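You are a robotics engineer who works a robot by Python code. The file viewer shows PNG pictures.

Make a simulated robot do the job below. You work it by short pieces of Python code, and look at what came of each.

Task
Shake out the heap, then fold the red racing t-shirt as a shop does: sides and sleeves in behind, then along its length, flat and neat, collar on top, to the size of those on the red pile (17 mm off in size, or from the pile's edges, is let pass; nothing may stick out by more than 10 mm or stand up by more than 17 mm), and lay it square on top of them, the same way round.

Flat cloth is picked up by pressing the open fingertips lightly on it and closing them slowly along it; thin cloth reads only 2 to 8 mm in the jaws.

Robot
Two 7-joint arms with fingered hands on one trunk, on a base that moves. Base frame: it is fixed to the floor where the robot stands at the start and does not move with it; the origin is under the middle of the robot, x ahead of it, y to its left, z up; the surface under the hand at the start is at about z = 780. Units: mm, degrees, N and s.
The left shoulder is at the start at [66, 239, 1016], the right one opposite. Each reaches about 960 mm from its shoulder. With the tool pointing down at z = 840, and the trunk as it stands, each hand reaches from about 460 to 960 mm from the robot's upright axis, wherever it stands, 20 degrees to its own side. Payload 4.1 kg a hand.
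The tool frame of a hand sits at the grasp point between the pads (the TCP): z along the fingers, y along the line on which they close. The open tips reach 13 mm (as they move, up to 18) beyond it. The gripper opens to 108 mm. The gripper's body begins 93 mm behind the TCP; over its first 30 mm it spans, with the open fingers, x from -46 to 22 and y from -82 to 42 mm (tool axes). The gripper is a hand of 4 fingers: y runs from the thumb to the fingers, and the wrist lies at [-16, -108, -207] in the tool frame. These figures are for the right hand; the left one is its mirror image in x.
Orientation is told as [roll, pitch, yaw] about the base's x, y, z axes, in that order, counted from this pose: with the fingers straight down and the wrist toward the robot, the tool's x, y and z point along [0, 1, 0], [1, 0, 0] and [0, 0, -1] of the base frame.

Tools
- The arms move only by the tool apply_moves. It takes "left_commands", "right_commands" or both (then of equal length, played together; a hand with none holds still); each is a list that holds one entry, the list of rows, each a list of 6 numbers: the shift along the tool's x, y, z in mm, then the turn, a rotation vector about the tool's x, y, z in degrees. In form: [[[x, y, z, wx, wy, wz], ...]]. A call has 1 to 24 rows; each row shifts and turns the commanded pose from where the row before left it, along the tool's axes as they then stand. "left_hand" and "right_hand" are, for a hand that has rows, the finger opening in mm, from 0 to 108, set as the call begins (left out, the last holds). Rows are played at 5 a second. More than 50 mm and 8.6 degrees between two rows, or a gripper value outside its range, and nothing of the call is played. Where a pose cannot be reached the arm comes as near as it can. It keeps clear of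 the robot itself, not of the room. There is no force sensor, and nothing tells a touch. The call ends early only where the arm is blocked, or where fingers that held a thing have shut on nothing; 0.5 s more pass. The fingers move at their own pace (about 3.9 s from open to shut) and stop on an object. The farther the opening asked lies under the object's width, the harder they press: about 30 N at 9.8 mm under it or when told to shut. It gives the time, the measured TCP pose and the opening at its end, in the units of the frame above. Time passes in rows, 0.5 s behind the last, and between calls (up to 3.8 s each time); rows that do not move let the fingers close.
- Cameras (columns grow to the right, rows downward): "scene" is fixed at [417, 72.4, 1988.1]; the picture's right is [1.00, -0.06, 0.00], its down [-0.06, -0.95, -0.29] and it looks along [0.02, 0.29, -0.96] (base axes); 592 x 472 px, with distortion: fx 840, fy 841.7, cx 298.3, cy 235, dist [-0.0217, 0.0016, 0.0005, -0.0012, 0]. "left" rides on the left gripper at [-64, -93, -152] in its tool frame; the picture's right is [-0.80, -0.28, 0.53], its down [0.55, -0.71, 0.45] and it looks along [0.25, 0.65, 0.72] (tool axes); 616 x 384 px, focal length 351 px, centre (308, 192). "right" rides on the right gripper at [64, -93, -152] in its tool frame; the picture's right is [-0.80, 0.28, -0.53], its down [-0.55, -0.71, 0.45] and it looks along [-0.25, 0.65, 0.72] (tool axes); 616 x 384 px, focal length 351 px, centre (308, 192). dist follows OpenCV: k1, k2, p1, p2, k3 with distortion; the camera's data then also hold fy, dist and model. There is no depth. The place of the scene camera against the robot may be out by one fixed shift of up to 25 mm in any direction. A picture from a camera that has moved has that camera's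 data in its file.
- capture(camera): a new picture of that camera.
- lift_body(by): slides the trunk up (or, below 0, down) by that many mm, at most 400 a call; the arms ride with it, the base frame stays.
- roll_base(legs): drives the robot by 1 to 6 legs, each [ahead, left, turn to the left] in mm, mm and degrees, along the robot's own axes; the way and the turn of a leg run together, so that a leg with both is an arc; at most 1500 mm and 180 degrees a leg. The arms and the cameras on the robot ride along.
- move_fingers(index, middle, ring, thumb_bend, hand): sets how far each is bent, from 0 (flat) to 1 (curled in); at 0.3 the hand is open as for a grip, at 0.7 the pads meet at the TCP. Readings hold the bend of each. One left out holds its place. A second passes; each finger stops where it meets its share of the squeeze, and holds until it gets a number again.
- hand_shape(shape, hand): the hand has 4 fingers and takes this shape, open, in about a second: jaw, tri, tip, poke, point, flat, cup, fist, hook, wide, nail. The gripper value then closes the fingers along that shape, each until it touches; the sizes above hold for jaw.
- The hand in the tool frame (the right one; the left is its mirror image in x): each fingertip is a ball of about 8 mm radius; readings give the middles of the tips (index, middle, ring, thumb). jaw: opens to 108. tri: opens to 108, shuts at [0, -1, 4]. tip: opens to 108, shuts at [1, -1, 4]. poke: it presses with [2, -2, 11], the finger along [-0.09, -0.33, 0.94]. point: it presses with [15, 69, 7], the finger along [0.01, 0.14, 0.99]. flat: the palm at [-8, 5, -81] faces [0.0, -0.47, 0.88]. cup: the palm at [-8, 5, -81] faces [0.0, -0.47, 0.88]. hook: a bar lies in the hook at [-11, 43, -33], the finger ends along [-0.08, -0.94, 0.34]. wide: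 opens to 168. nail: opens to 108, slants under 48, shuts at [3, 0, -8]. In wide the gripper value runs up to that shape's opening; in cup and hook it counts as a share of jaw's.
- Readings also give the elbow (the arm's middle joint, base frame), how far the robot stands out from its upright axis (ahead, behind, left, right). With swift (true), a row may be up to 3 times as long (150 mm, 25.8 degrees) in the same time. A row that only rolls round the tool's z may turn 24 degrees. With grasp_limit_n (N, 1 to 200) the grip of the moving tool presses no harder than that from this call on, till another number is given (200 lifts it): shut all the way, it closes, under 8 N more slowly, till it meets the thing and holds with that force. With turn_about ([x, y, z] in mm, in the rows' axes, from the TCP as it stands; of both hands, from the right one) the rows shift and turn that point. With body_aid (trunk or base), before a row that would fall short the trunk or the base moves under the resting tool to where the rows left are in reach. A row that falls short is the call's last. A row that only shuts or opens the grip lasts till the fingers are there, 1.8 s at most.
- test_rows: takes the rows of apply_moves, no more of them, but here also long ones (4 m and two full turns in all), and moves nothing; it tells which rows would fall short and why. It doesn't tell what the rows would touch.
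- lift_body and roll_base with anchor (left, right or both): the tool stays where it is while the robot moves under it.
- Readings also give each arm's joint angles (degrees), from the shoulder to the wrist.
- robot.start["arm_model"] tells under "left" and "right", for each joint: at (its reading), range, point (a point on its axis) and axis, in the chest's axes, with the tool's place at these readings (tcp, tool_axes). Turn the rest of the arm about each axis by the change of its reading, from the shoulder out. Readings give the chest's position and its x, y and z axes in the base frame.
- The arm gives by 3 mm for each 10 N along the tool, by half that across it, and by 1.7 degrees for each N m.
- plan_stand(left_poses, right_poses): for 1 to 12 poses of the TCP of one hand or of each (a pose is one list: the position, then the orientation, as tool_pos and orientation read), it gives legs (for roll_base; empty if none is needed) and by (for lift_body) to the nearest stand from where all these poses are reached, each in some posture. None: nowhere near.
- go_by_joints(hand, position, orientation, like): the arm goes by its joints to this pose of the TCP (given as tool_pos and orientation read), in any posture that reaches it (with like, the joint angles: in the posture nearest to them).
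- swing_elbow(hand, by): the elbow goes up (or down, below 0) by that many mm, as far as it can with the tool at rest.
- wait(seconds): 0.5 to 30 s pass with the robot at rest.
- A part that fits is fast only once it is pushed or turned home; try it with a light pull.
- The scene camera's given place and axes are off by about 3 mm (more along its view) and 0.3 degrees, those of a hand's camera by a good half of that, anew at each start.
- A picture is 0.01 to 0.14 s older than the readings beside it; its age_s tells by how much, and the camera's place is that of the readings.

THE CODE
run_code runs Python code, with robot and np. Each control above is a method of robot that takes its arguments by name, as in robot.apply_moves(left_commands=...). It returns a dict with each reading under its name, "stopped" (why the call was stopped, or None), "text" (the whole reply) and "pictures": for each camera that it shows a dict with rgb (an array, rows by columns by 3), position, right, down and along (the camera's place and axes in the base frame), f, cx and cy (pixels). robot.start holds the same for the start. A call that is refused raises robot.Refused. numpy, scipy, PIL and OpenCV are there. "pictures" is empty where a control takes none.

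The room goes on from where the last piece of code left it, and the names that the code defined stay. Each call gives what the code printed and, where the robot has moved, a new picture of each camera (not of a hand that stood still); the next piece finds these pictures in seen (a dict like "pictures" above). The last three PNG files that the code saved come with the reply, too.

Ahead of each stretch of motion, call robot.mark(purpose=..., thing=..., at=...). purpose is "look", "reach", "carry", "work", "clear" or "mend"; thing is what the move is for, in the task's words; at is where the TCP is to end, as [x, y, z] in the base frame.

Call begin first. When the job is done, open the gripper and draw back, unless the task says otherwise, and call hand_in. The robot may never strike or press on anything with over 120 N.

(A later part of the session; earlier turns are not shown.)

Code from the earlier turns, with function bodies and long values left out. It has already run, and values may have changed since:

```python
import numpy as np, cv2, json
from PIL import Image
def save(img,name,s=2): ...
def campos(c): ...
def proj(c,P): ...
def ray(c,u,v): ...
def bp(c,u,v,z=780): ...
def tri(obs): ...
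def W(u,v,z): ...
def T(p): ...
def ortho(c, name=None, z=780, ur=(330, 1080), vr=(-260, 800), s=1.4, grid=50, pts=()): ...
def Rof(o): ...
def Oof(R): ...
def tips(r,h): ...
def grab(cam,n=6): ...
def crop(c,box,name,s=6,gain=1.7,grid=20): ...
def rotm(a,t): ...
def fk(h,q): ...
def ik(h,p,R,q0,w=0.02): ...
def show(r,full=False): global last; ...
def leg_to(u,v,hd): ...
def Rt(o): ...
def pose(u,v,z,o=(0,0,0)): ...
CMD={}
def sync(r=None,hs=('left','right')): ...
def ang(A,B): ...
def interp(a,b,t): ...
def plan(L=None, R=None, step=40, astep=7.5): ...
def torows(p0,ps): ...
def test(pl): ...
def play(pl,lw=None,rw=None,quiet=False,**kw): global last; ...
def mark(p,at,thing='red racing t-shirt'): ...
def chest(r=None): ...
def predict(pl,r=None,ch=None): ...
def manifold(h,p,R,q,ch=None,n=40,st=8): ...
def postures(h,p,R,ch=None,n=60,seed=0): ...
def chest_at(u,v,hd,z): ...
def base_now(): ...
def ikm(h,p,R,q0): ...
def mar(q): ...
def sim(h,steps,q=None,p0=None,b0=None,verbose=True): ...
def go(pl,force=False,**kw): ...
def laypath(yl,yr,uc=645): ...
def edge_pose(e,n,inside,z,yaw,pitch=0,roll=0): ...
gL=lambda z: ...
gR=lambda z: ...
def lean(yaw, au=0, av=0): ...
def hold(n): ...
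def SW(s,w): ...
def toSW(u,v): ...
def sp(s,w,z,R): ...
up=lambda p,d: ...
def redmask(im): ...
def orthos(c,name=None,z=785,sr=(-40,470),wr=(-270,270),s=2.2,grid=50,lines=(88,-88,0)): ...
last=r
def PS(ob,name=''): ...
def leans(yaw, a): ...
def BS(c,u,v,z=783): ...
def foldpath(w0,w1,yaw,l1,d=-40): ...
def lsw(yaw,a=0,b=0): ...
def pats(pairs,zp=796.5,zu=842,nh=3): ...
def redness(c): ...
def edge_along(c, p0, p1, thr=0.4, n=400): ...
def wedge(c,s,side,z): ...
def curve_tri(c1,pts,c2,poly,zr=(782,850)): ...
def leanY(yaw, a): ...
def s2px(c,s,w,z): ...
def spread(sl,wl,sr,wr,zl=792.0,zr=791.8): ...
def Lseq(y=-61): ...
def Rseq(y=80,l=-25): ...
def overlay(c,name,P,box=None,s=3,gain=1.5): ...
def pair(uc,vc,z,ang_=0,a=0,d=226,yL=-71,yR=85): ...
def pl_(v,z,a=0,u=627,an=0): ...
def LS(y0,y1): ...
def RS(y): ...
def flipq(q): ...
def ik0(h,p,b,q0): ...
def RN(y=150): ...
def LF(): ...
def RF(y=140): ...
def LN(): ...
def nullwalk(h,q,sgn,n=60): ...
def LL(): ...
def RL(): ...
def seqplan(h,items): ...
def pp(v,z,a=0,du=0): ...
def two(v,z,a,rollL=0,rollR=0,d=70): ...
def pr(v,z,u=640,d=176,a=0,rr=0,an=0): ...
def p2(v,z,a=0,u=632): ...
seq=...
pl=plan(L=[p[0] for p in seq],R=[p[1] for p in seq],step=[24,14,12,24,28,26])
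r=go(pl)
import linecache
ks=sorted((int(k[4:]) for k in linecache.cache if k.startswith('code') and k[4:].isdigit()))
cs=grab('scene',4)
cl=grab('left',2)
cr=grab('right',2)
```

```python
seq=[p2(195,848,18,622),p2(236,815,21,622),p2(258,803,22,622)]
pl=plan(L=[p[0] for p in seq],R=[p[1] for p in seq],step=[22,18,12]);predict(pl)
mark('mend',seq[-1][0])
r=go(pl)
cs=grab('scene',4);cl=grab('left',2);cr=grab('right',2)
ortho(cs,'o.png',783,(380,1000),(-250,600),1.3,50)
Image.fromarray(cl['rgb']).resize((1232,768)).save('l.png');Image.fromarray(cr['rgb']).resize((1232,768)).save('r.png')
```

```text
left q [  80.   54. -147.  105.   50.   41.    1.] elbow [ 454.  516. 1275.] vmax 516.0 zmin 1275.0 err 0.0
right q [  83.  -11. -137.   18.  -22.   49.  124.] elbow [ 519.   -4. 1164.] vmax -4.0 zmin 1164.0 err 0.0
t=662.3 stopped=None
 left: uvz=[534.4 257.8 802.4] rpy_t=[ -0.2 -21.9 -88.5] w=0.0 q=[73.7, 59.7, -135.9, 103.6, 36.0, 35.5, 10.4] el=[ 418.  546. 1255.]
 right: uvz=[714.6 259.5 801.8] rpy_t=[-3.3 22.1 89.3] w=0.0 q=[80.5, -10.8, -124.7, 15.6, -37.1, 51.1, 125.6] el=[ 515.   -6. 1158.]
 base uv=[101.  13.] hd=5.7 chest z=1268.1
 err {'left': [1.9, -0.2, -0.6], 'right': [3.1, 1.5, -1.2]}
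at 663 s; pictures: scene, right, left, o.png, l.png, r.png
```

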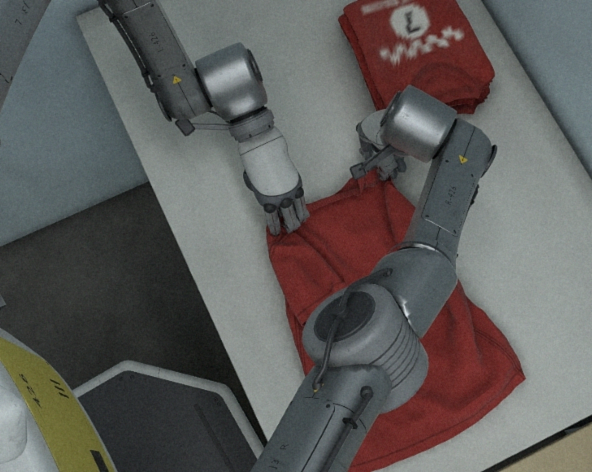

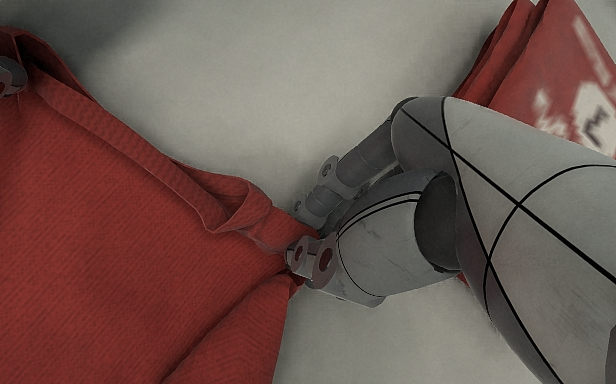

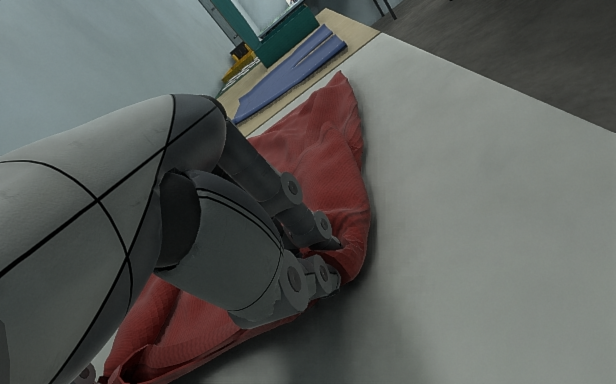

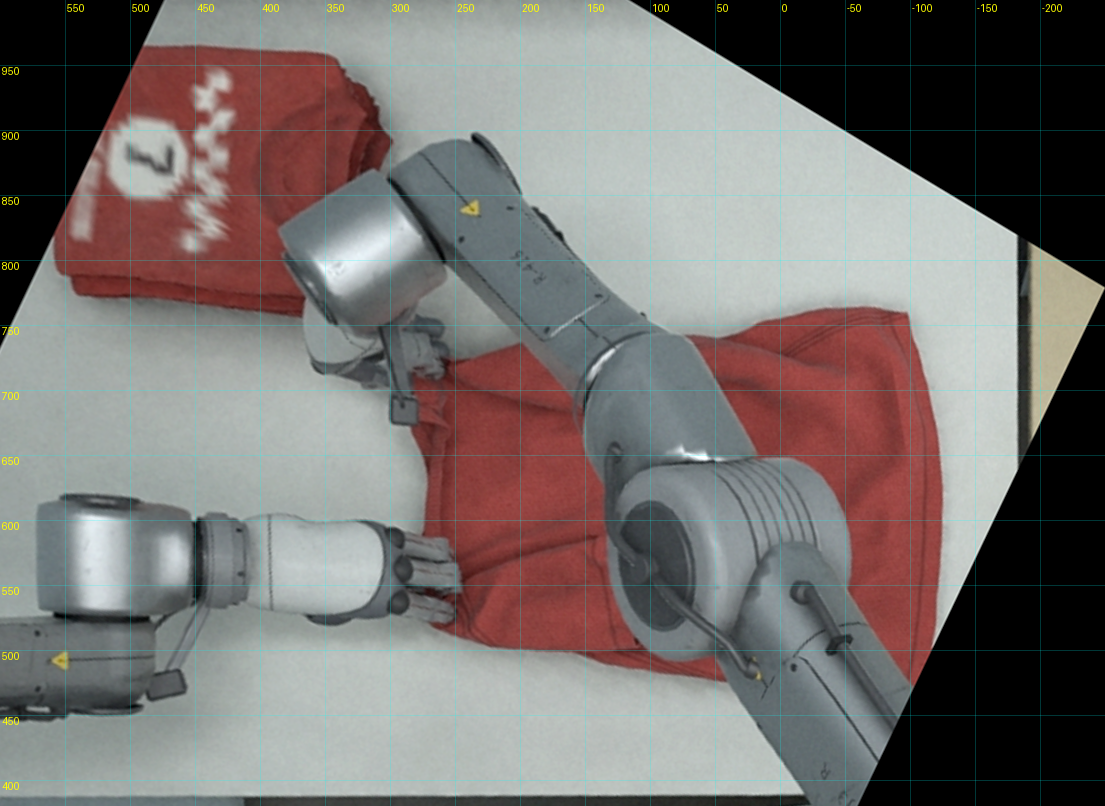

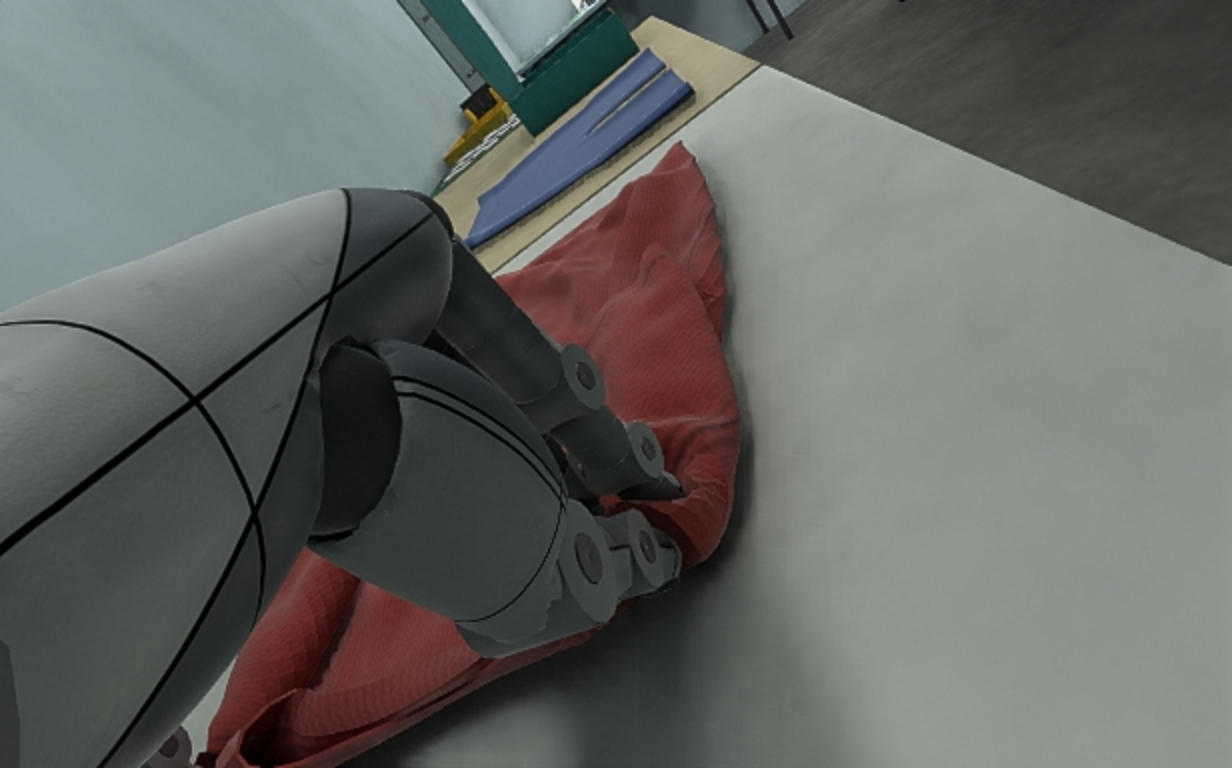

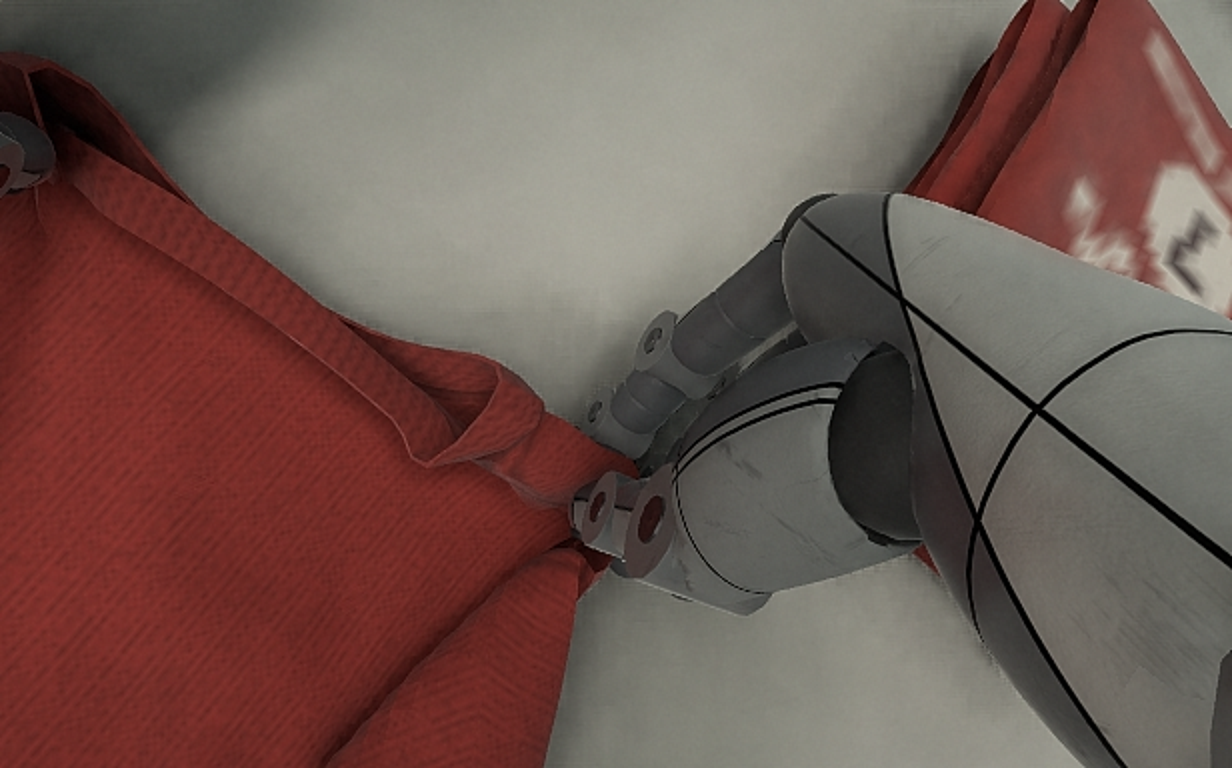

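```python
for b in [(85,80,15,1268),(95,60,12,1268),(95,70,15,1250)]:
    print(b)
    _=sim('left',[(None,b),(pose(540,295,800,lean(-88,0,20)),None)])
    _=sim('right',[(None,b),(pose(695,290,800,lean(90,-3,20)),None)])
print(T(tips(last,'left')[0]).round(0),[T(t).round(0) for t in tips(last,'left')],[T(t).round(0) for t in tips(last,'right')])
crop(cs,(240,150,420,300),'a.png',s=6,gain=1.8)
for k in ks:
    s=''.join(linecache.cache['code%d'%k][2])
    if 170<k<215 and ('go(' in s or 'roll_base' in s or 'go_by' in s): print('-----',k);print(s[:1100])
```

```text
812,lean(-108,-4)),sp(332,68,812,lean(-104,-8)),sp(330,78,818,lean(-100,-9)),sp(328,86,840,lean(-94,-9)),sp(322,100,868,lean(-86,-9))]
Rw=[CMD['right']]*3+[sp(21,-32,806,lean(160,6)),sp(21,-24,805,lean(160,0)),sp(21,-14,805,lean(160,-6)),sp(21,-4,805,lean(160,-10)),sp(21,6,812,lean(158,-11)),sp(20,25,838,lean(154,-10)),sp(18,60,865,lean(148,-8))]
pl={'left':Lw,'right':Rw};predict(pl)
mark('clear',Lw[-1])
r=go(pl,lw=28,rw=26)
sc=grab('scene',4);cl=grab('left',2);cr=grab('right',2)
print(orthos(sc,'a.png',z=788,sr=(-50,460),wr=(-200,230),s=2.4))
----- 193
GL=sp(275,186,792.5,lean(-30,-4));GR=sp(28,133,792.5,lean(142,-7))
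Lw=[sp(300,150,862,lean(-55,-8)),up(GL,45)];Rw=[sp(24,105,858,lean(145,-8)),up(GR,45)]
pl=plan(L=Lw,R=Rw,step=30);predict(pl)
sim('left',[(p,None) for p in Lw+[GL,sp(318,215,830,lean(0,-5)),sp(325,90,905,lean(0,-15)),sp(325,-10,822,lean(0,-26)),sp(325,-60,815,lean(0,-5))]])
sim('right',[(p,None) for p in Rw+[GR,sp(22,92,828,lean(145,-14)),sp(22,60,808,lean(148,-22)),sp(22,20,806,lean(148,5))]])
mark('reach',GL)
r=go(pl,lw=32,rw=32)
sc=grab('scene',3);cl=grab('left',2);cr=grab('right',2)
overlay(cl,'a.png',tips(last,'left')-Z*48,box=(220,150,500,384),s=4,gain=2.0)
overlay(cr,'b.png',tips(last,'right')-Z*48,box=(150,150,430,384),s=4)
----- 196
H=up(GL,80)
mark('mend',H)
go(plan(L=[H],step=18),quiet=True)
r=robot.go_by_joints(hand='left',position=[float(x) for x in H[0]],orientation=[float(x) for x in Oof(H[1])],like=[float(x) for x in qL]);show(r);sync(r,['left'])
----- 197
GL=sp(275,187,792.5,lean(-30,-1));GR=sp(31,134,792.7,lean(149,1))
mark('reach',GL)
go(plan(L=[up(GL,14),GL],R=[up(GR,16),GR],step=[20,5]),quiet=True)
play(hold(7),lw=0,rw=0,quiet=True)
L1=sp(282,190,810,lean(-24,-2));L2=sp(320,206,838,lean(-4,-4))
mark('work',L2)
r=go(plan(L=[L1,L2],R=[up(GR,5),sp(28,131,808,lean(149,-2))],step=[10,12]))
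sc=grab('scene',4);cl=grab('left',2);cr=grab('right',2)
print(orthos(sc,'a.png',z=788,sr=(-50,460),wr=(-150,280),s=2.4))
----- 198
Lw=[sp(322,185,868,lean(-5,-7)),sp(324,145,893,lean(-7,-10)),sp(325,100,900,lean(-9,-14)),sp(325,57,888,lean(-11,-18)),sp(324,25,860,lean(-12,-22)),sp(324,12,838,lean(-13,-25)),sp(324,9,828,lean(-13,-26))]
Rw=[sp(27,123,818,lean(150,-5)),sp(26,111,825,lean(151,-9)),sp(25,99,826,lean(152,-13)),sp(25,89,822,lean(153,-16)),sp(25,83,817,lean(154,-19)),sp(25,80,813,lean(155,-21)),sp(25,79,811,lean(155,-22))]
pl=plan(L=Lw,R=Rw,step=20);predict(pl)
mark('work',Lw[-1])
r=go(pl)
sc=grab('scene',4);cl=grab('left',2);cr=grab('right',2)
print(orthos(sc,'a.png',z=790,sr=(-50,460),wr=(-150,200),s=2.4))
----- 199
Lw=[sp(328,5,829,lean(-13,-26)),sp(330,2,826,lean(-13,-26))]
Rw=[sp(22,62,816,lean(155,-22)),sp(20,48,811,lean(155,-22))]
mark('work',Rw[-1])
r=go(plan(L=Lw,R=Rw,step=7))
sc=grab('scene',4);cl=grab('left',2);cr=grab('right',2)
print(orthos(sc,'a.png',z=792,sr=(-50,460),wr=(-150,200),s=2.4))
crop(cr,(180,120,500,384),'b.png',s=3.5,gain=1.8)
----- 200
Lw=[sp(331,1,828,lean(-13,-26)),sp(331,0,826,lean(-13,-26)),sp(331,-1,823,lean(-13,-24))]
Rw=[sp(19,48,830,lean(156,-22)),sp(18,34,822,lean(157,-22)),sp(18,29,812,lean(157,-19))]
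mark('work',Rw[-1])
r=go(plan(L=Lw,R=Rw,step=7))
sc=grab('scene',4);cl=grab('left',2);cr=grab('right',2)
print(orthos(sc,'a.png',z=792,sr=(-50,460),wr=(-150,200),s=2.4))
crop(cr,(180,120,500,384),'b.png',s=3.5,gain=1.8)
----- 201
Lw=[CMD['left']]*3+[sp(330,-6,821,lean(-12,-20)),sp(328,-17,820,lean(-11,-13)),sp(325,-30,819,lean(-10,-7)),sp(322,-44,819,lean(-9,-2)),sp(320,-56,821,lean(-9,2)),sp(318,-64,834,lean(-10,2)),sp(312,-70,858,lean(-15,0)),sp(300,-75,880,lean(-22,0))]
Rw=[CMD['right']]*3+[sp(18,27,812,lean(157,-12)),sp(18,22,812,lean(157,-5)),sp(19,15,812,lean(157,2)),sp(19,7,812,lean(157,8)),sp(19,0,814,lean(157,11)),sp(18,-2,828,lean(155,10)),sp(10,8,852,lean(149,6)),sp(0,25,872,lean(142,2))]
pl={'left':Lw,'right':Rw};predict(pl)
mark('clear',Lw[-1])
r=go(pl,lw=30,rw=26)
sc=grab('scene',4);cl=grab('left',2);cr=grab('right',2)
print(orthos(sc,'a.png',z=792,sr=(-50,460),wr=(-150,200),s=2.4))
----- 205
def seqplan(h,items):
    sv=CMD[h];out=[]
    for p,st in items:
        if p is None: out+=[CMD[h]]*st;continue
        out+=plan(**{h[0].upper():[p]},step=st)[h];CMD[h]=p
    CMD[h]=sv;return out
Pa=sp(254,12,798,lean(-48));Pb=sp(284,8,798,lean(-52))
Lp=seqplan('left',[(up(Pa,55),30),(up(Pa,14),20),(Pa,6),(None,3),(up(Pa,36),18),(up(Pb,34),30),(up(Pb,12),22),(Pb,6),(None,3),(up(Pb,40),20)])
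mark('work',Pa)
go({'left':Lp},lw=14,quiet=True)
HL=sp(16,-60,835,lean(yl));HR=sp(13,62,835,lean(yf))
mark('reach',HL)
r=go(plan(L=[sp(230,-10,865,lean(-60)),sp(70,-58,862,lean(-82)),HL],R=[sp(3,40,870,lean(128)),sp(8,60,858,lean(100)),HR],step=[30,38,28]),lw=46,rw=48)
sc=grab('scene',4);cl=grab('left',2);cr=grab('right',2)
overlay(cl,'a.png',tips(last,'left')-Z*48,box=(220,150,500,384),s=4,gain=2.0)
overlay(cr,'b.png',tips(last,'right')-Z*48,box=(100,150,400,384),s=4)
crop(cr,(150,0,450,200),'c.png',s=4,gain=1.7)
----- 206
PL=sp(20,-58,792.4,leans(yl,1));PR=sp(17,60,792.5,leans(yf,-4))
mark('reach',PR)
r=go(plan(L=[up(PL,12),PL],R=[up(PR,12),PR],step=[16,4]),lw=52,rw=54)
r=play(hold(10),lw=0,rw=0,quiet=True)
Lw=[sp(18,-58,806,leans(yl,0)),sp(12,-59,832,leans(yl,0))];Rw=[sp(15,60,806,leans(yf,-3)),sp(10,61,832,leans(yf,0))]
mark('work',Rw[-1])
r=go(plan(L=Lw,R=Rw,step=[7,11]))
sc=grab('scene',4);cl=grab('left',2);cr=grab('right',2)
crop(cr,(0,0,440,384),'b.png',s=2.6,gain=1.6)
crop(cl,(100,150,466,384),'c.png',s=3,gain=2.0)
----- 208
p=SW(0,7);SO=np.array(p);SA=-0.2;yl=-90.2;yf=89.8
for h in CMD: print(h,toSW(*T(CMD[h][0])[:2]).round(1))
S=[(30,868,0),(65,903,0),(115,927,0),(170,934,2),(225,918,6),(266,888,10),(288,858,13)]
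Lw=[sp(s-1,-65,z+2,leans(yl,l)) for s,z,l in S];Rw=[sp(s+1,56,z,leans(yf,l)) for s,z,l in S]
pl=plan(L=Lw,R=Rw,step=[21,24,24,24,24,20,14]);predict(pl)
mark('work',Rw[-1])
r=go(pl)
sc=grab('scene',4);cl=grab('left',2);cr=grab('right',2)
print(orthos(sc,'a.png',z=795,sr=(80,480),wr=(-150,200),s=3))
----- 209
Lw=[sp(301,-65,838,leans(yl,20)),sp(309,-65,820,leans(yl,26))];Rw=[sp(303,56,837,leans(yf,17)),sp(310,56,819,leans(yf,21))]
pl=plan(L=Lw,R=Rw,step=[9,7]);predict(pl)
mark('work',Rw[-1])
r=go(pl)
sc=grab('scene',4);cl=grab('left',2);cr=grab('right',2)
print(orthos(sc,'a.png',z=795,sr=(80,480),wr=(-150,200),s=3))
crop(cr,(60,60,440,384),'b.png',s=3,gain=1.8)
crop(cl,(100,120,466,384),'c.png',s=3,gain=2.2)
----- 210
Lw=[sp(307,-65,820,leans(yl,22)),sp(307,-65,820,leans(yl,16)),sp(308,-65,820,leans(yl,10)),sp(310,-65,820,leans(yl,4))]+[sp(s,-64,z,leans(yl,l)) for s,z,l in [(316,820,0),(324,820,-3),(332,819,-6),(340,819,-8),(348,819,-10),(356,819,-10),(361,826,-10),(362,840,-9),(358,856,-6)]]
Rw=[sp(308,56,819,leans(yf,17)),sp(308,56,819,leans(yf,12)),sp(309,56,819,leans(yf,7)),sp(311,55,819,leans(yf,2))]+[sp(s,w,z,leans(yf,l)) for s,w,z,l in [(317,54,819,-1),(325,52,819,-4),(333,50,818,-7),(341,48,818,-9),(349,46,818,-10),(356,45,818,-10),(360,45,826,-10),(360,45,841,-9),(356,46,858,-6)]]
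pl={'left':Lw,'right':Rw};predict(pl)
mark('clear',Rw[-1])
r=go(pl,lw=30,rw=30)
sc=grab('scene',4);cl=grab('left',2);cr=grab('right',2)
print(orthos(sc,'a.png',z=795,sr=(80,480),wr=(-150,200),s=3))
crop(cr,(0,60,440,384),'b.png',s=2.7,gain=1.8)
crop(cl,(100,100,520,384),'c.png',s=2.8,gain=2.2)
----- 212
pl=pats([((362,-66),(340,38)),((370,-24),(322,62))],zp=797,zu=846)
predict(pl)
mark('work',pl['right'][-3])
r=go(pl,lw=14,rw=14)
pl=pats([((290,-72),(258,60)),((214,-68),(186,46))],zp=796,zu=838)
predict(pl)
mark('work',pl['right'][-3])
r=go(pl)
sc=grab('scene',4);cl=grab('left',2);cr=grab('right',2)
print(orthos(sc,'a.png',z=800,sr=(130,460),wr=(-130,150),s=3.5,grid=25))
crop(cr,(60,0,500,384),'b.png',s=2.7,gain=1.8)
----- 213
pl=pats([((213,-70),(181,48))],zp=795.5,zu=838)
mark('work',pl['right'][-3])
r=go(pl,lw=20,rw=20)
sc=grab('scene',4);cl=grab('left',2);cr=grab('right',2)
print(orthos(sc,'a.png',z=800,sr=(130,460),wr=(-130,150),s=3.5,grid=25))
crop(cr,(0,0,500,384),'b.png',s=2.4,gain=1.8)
at 663 s; pictures: a.png
```

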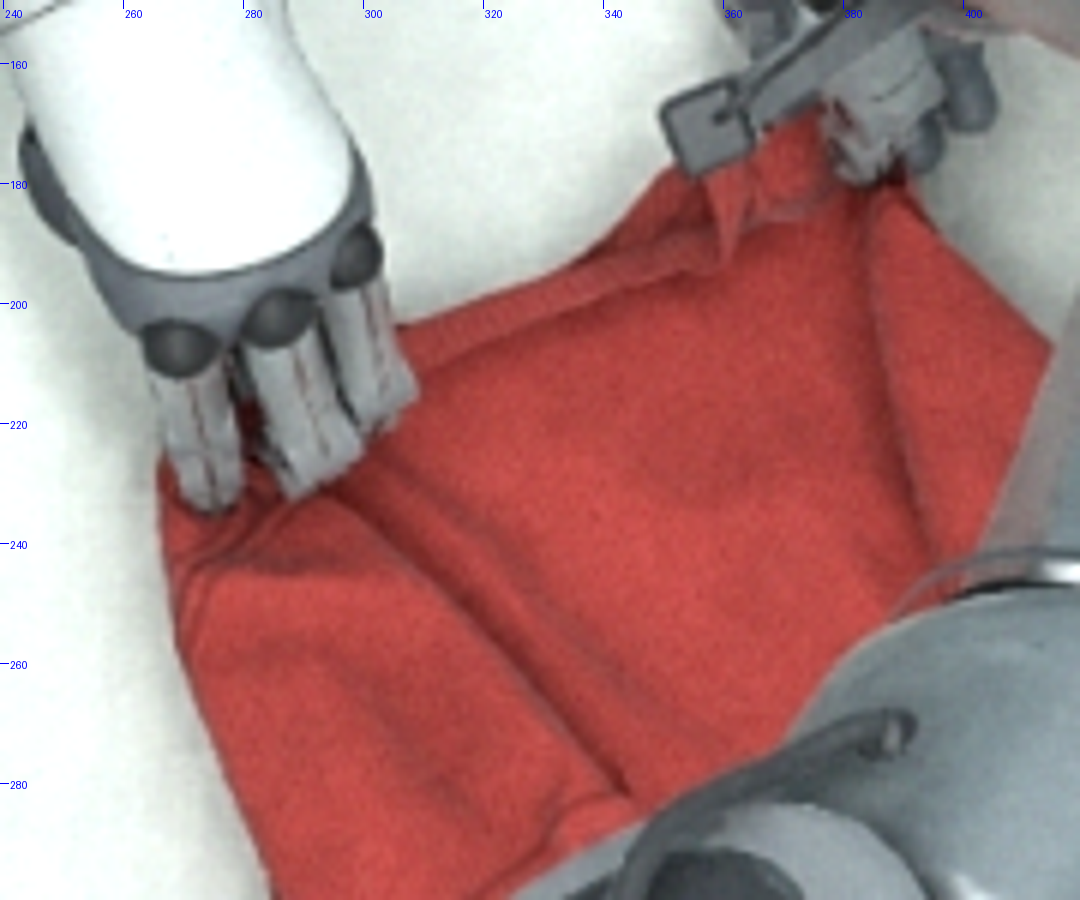

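```python
for b in [(85,80,15,1268),(95,60,12,1268),(95,70,15,1250)]:
    print(b)
    _=sim('left',[(None,b),(pose(540,295,800,lean(-88,0,20)),None)])
    _=sim('right',[(None,b),(pose(695,290,800,lean(90,-3,20)),None)])
print([T(t).round(0).tolist() for t in tips(last,'left')],[T(t).round(0).tolist() for t in tips(last,'right')])
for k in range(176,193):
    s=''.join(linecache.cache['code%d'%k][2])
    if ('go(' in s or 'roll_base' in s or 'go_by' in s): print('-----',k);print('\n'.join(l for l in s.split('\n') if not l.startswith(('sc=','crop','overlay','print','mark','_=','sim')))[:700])
```

```text
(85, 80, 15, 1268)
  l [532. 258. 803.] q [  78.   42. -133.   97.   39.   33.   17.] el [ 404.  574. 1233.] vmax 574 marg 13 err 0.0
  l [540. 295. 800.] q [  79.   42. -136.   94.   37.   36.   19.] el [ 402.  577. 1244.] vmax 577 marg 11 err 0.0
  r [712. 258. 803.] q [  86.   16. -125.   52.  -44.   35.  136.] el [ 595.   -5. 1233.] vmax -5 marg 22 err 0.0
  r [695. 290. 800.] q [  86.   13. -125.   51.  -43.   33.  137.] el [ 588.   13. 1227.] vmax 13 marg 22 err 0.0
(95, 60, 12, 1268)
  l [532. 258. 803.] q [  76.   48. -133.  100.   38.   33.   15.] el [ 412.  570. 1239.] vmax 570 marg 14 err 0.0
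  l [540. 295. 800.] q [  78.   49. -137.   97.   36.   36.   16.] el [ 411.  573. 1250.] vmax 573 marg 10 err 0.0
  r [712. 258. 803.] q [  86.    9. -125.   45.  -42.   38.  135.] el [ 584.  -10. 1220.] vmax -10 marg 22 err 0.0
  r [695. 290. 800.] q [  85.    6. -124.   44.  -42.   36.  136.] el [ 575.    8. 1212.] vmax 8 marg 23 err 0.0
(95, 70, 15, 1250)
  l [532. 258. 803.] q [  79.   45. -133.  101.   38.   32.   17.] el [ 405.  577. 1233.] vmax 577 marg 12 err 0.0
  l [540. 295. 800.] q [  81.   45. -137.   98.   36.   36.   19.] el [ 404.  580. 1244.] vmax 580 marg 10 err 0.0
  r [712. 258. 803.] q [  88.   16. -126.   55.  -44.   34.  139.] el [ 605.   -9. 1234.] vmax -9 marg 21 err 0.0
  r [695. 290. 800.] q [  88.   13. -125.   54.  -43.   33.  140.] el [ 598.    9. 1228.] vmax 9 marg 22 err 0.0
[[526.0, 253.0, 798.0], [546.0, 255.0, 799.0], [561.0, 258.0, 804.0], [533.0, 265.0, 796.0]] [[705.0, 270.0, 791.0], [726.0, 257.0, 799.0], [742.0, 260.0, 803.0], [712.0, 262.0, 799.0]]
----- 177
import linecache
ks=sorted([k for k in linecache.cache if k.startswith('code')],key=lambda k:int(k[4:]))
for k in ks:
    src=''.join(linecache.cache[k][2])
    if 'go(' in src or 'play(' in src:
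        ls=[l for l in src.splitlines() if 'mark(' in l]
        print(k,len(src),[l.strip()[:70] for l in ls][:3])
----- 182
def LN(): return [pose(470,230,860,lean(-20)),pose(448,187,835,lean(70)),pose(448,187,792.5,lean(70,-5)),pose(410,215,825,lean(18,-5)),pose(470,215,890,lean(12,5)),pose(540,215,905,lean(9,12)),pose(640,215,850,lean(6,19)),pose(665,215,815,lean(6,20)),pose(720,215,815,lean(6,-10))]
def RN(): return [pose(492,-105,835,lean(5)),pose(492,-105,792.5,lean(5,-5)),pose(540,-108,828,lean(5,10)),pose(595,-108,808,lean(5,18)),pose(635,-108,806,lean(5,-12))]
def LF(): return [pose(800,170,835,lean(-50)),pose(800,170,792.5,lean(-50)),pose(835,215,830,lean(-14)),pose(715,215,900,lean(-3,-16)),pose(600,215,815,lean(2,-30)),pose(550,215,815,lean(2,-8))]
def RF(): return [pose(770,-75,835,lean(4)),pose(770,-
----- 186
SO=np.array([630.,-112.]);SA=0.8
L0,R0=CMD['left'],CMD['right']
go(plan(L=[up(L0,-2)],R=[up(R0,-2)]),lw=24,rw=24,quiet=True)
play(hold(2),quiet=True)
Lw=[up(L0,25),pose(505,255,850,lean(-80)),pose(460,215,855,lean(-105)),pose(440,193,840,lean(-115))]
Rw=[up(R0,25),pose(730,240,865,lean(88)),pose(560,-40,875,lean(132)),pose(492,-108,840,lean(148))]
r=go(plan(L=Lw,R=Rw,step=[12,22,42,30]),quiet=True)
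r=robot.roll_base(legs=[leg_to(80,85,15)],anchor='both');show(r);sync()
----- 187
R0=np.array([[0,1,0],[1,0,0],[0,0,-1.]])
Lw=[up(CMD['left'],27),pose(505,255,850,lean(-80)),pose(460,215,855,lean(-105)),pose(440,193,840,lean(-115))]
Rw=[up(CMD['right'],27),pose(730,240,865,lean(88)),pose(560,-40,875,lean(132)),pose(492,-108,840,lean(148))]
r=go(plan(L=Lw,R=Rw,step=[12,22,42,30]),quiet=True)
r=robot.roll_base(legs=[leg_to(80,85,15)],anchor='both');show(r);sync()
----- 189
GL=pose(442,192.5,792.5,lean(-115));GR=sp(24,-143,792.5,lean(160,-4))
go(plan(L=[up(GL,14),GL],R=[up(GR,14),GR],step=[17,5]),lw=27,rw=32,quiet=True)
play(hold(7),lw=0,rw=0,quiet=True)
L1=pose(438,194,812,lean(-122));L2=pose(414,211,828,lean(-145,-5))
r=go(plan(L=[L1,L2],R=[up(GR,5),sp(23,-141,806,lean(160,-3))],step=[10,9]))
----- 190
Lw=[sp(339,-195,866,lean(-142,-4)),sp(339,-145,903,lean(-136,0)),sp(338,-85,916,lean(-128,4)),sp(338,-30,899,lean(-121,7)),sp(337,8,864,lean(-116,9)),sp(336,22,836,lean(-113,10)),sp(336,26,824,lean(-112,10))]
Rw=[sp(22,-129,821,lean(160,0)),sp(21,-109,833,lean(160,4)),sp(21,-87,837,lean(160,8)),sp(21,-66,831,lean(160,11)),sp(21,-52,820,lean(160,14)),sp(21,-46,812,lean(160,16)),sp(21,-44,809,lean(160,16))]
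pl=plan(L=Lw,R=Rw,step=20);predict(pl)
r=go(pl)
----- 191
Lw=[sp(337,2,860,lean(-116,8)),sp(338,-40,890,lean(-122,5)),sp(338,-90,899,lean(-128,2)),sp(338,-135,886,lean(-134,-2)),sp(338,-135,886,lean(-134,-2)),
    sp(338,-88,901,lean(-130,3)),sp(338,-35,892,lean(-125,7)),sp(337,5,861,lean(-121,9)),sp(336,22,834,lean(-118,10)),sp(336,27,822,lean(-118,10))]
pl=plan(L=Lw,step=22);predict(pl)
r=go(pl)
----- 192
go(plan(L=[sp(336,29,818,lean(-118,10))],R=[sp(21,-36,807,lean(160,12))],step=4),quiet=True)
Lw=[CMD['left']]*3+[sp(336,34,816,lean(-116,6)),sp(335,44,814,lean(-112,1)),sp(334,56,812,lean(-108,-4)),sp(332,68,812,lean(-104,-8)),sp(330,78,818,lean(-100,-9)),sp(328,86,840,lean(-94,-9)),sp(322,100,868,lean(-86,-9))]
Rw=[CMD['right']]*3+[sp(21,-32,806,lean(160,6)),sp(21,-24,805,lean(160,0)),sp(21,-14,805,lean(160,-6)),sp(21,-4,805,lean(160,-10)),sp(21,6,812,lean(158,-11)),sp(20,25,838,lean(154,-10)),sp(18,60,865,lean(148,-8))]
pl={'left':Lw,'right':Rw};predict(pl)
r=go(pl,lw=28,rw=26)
at 663 s; pictures: none, as the robot has not moved
```

```python
mark('mend',CMD['left'])
r=robot.roll_base(legs=[leg_to(85,80,15)],anchor='both');show(r);sync()
Lw=[CMD['left']]*3+[pose(535,260,801,lean(-88,0,15)),pose(537,266,800,lean(-88,0,8)),pose(540,275,799,lean(-88,0,2)),pose(543,286,798,lean(-88,0,-3)),pose(546,297,798,lean(-88,0,-6)),pose(548,308,798,lean(-88,0,-8)),pose(548,314,812,lean(-88,0,-8)),pose(545,310,840,lean(-88,0,-5)),pose(535,300,870,lean(-88,0,0))]
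Rw=[CMD['right']]*3+[pose(713,260,801,lean(90,-3,15)),pose(711,264,800,lean(90,-3,8)),pose(707,271,799,lean(90,-3,2)),pose(702,280,798,lean(90,-3,-3)),pose(697,290,798,lean(90,-3,-6)),pose(692,300,798,lean(90,-3,-8)),pose(690,305,812,lean(90,-3,-8)),pose(692,298,840,lean(90,-3,-5)),pose(700,280,870,lean(90,-3,0))]
pl={'left':Lw,'right':Rw};predict(pl)
mark('clear',Lw[-1])
r=go(pl,lw=28,rw=26)
cs=grab('scene',4);cl=grab('left',2);cr=grab('right',2)
ortho(cs,'o.png',783,(380,1000),(-250,600),1.3,50)
Image.fromarray(cl['rgb']).resize((1232,768)).save('l.png');Image.fromarray(cr['rgb']).resize((1232,768)).save('r.png')
```

```text
t=665.2 stopped=None
 left: uvz=[535.  256.9 802.6] rpy_t=[ -0.4 -21.6 -88. ] w=0.0 q=[76.9, 42.8, -130.6, 98.4, 36.2, 30.3, 18.3] el=[ 400.  581. 1231.]
 right: uvz=[714.2 257.1 803. ] rpy_t=[-3.6 21.9 89.3] w=0.0 q=[86.4, 17.0, -124.8, 54.1, -45.9, 33.6, 137.5] el=[ 598.   -9. 1240.]
 base uv=[84. 77.] hd=15.1 chest z=1268.0
left q [  98.   43. -142.  113.   37.   13.   27.] elbow [ 421.  552. 1360.] vmax 579.0 zmin 1229.0 err 0.0
right q [  82.   31. -111.   71.  -45.   20.  128.] elbow [ 619. -103. 1246.] vmax -7.0 zmin 1141.0 err 0.0
t=669.3 stopped=None
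 left: uvz=[535.  300.8 870.9] rpy_t=[  0.2   0.3 -87.9] w=29.5 q=[98.0, 44.0, -141.3, 113.2, 35.2, 12.3, 28.4] el=[ 415.  556. 1361.]
 right: uvz=[698.1 280.1 870.6] rpy_t=[-3.  -0.2 90.1] w=25.9 q=[83.2, 31.9, -111.7, 73.0, -43.5, 18.3, 127.2] el=[ 616. -104. 1253.]
 base uv=[84. 77.] hd=15.1 chest z=1268.0
 err {'left': [0.0, 0.8, 0.9], 'right': [-1.9, 0.1, 0.6]}
at 669 s; pictures: scene, right, left, o.png, l.png, r.png
```

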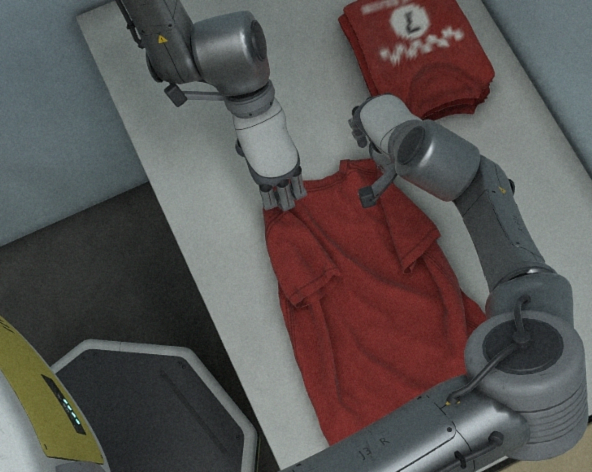

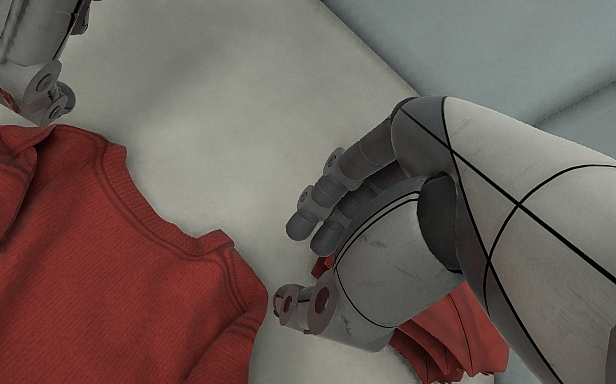

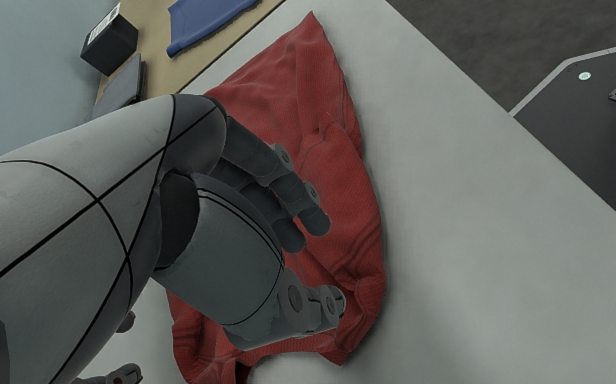

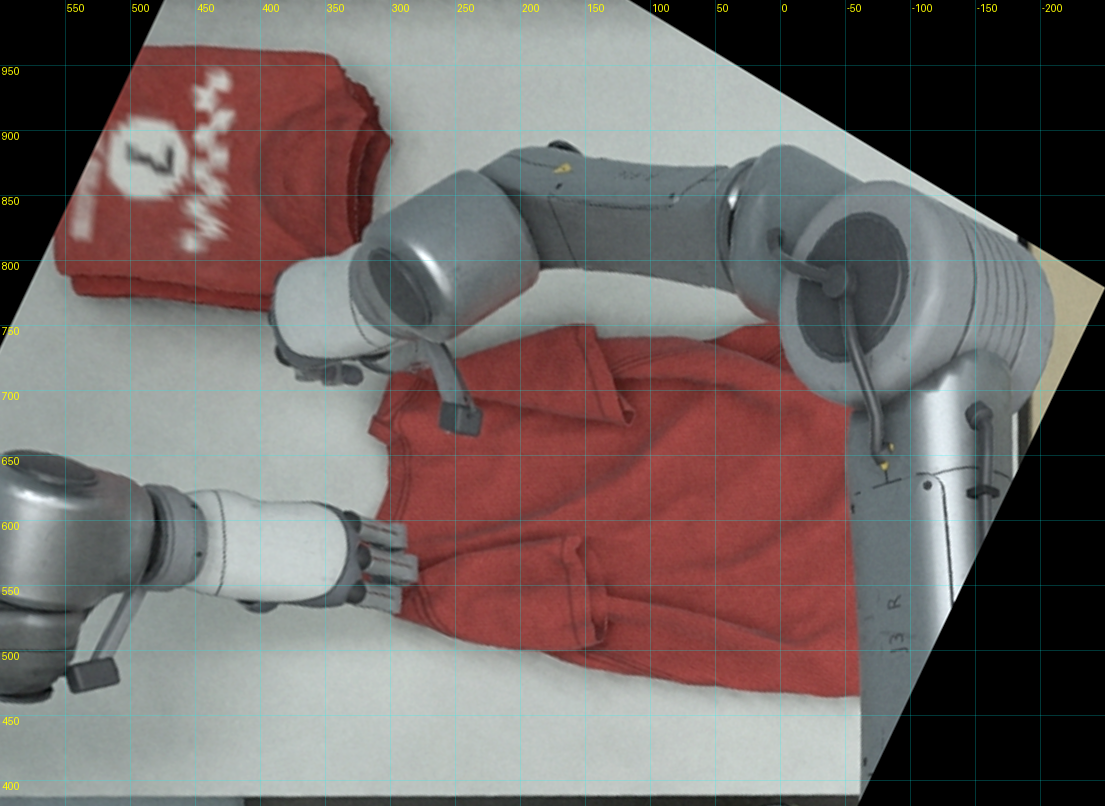

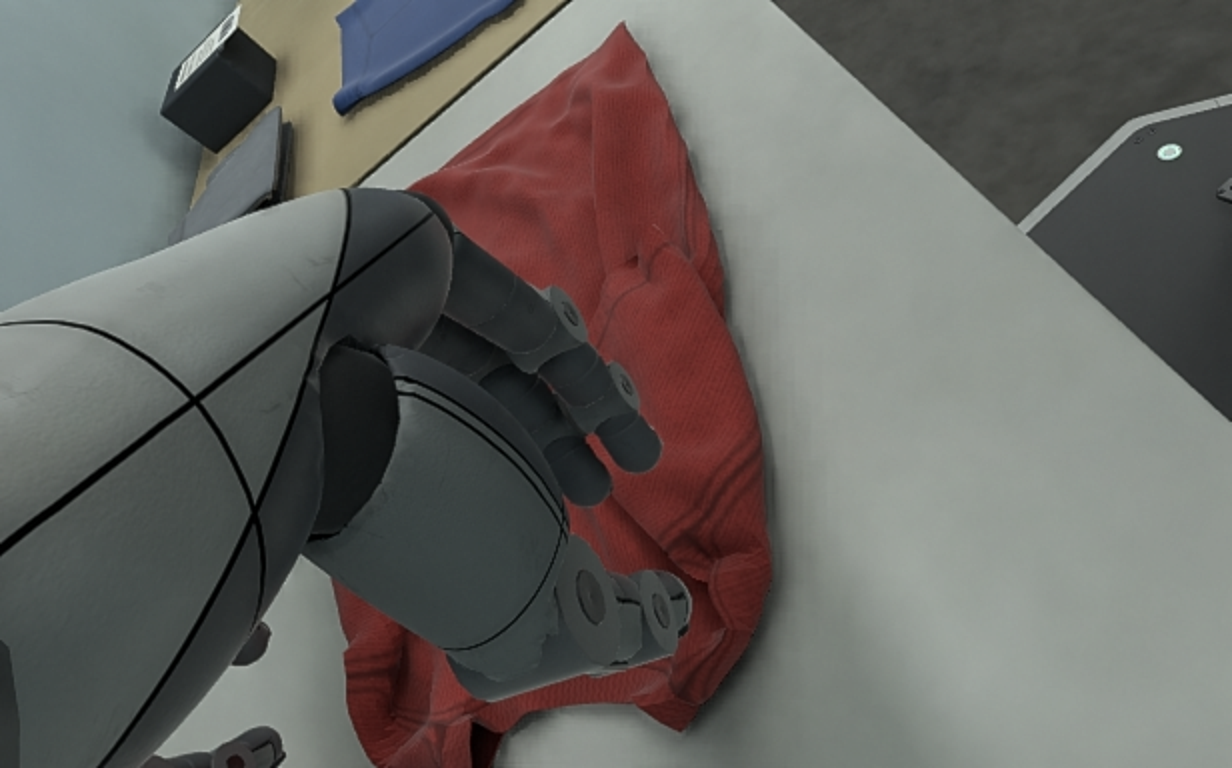

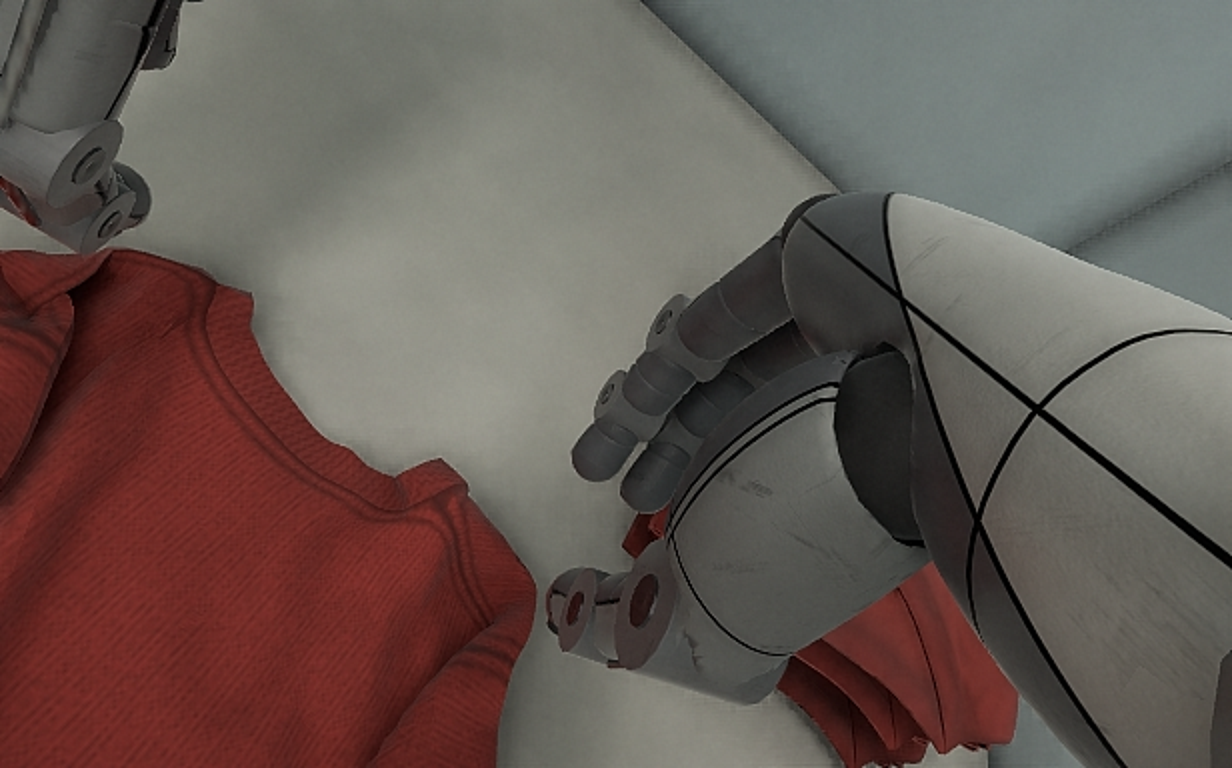

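```python
cs=grab('scene',8)
crop(cs,(250,150,500,400),'a.png',s=4.6,gain=1.9)
crop(cl,(220,0,420,384),'b.png',s=3.2,gain=2.3)
crop(cr,(0,100,300,384),'c.png',s=3.4,gain=1.9)
```

```text
at 669 s; pictures: a.png, b.png, c.png
```

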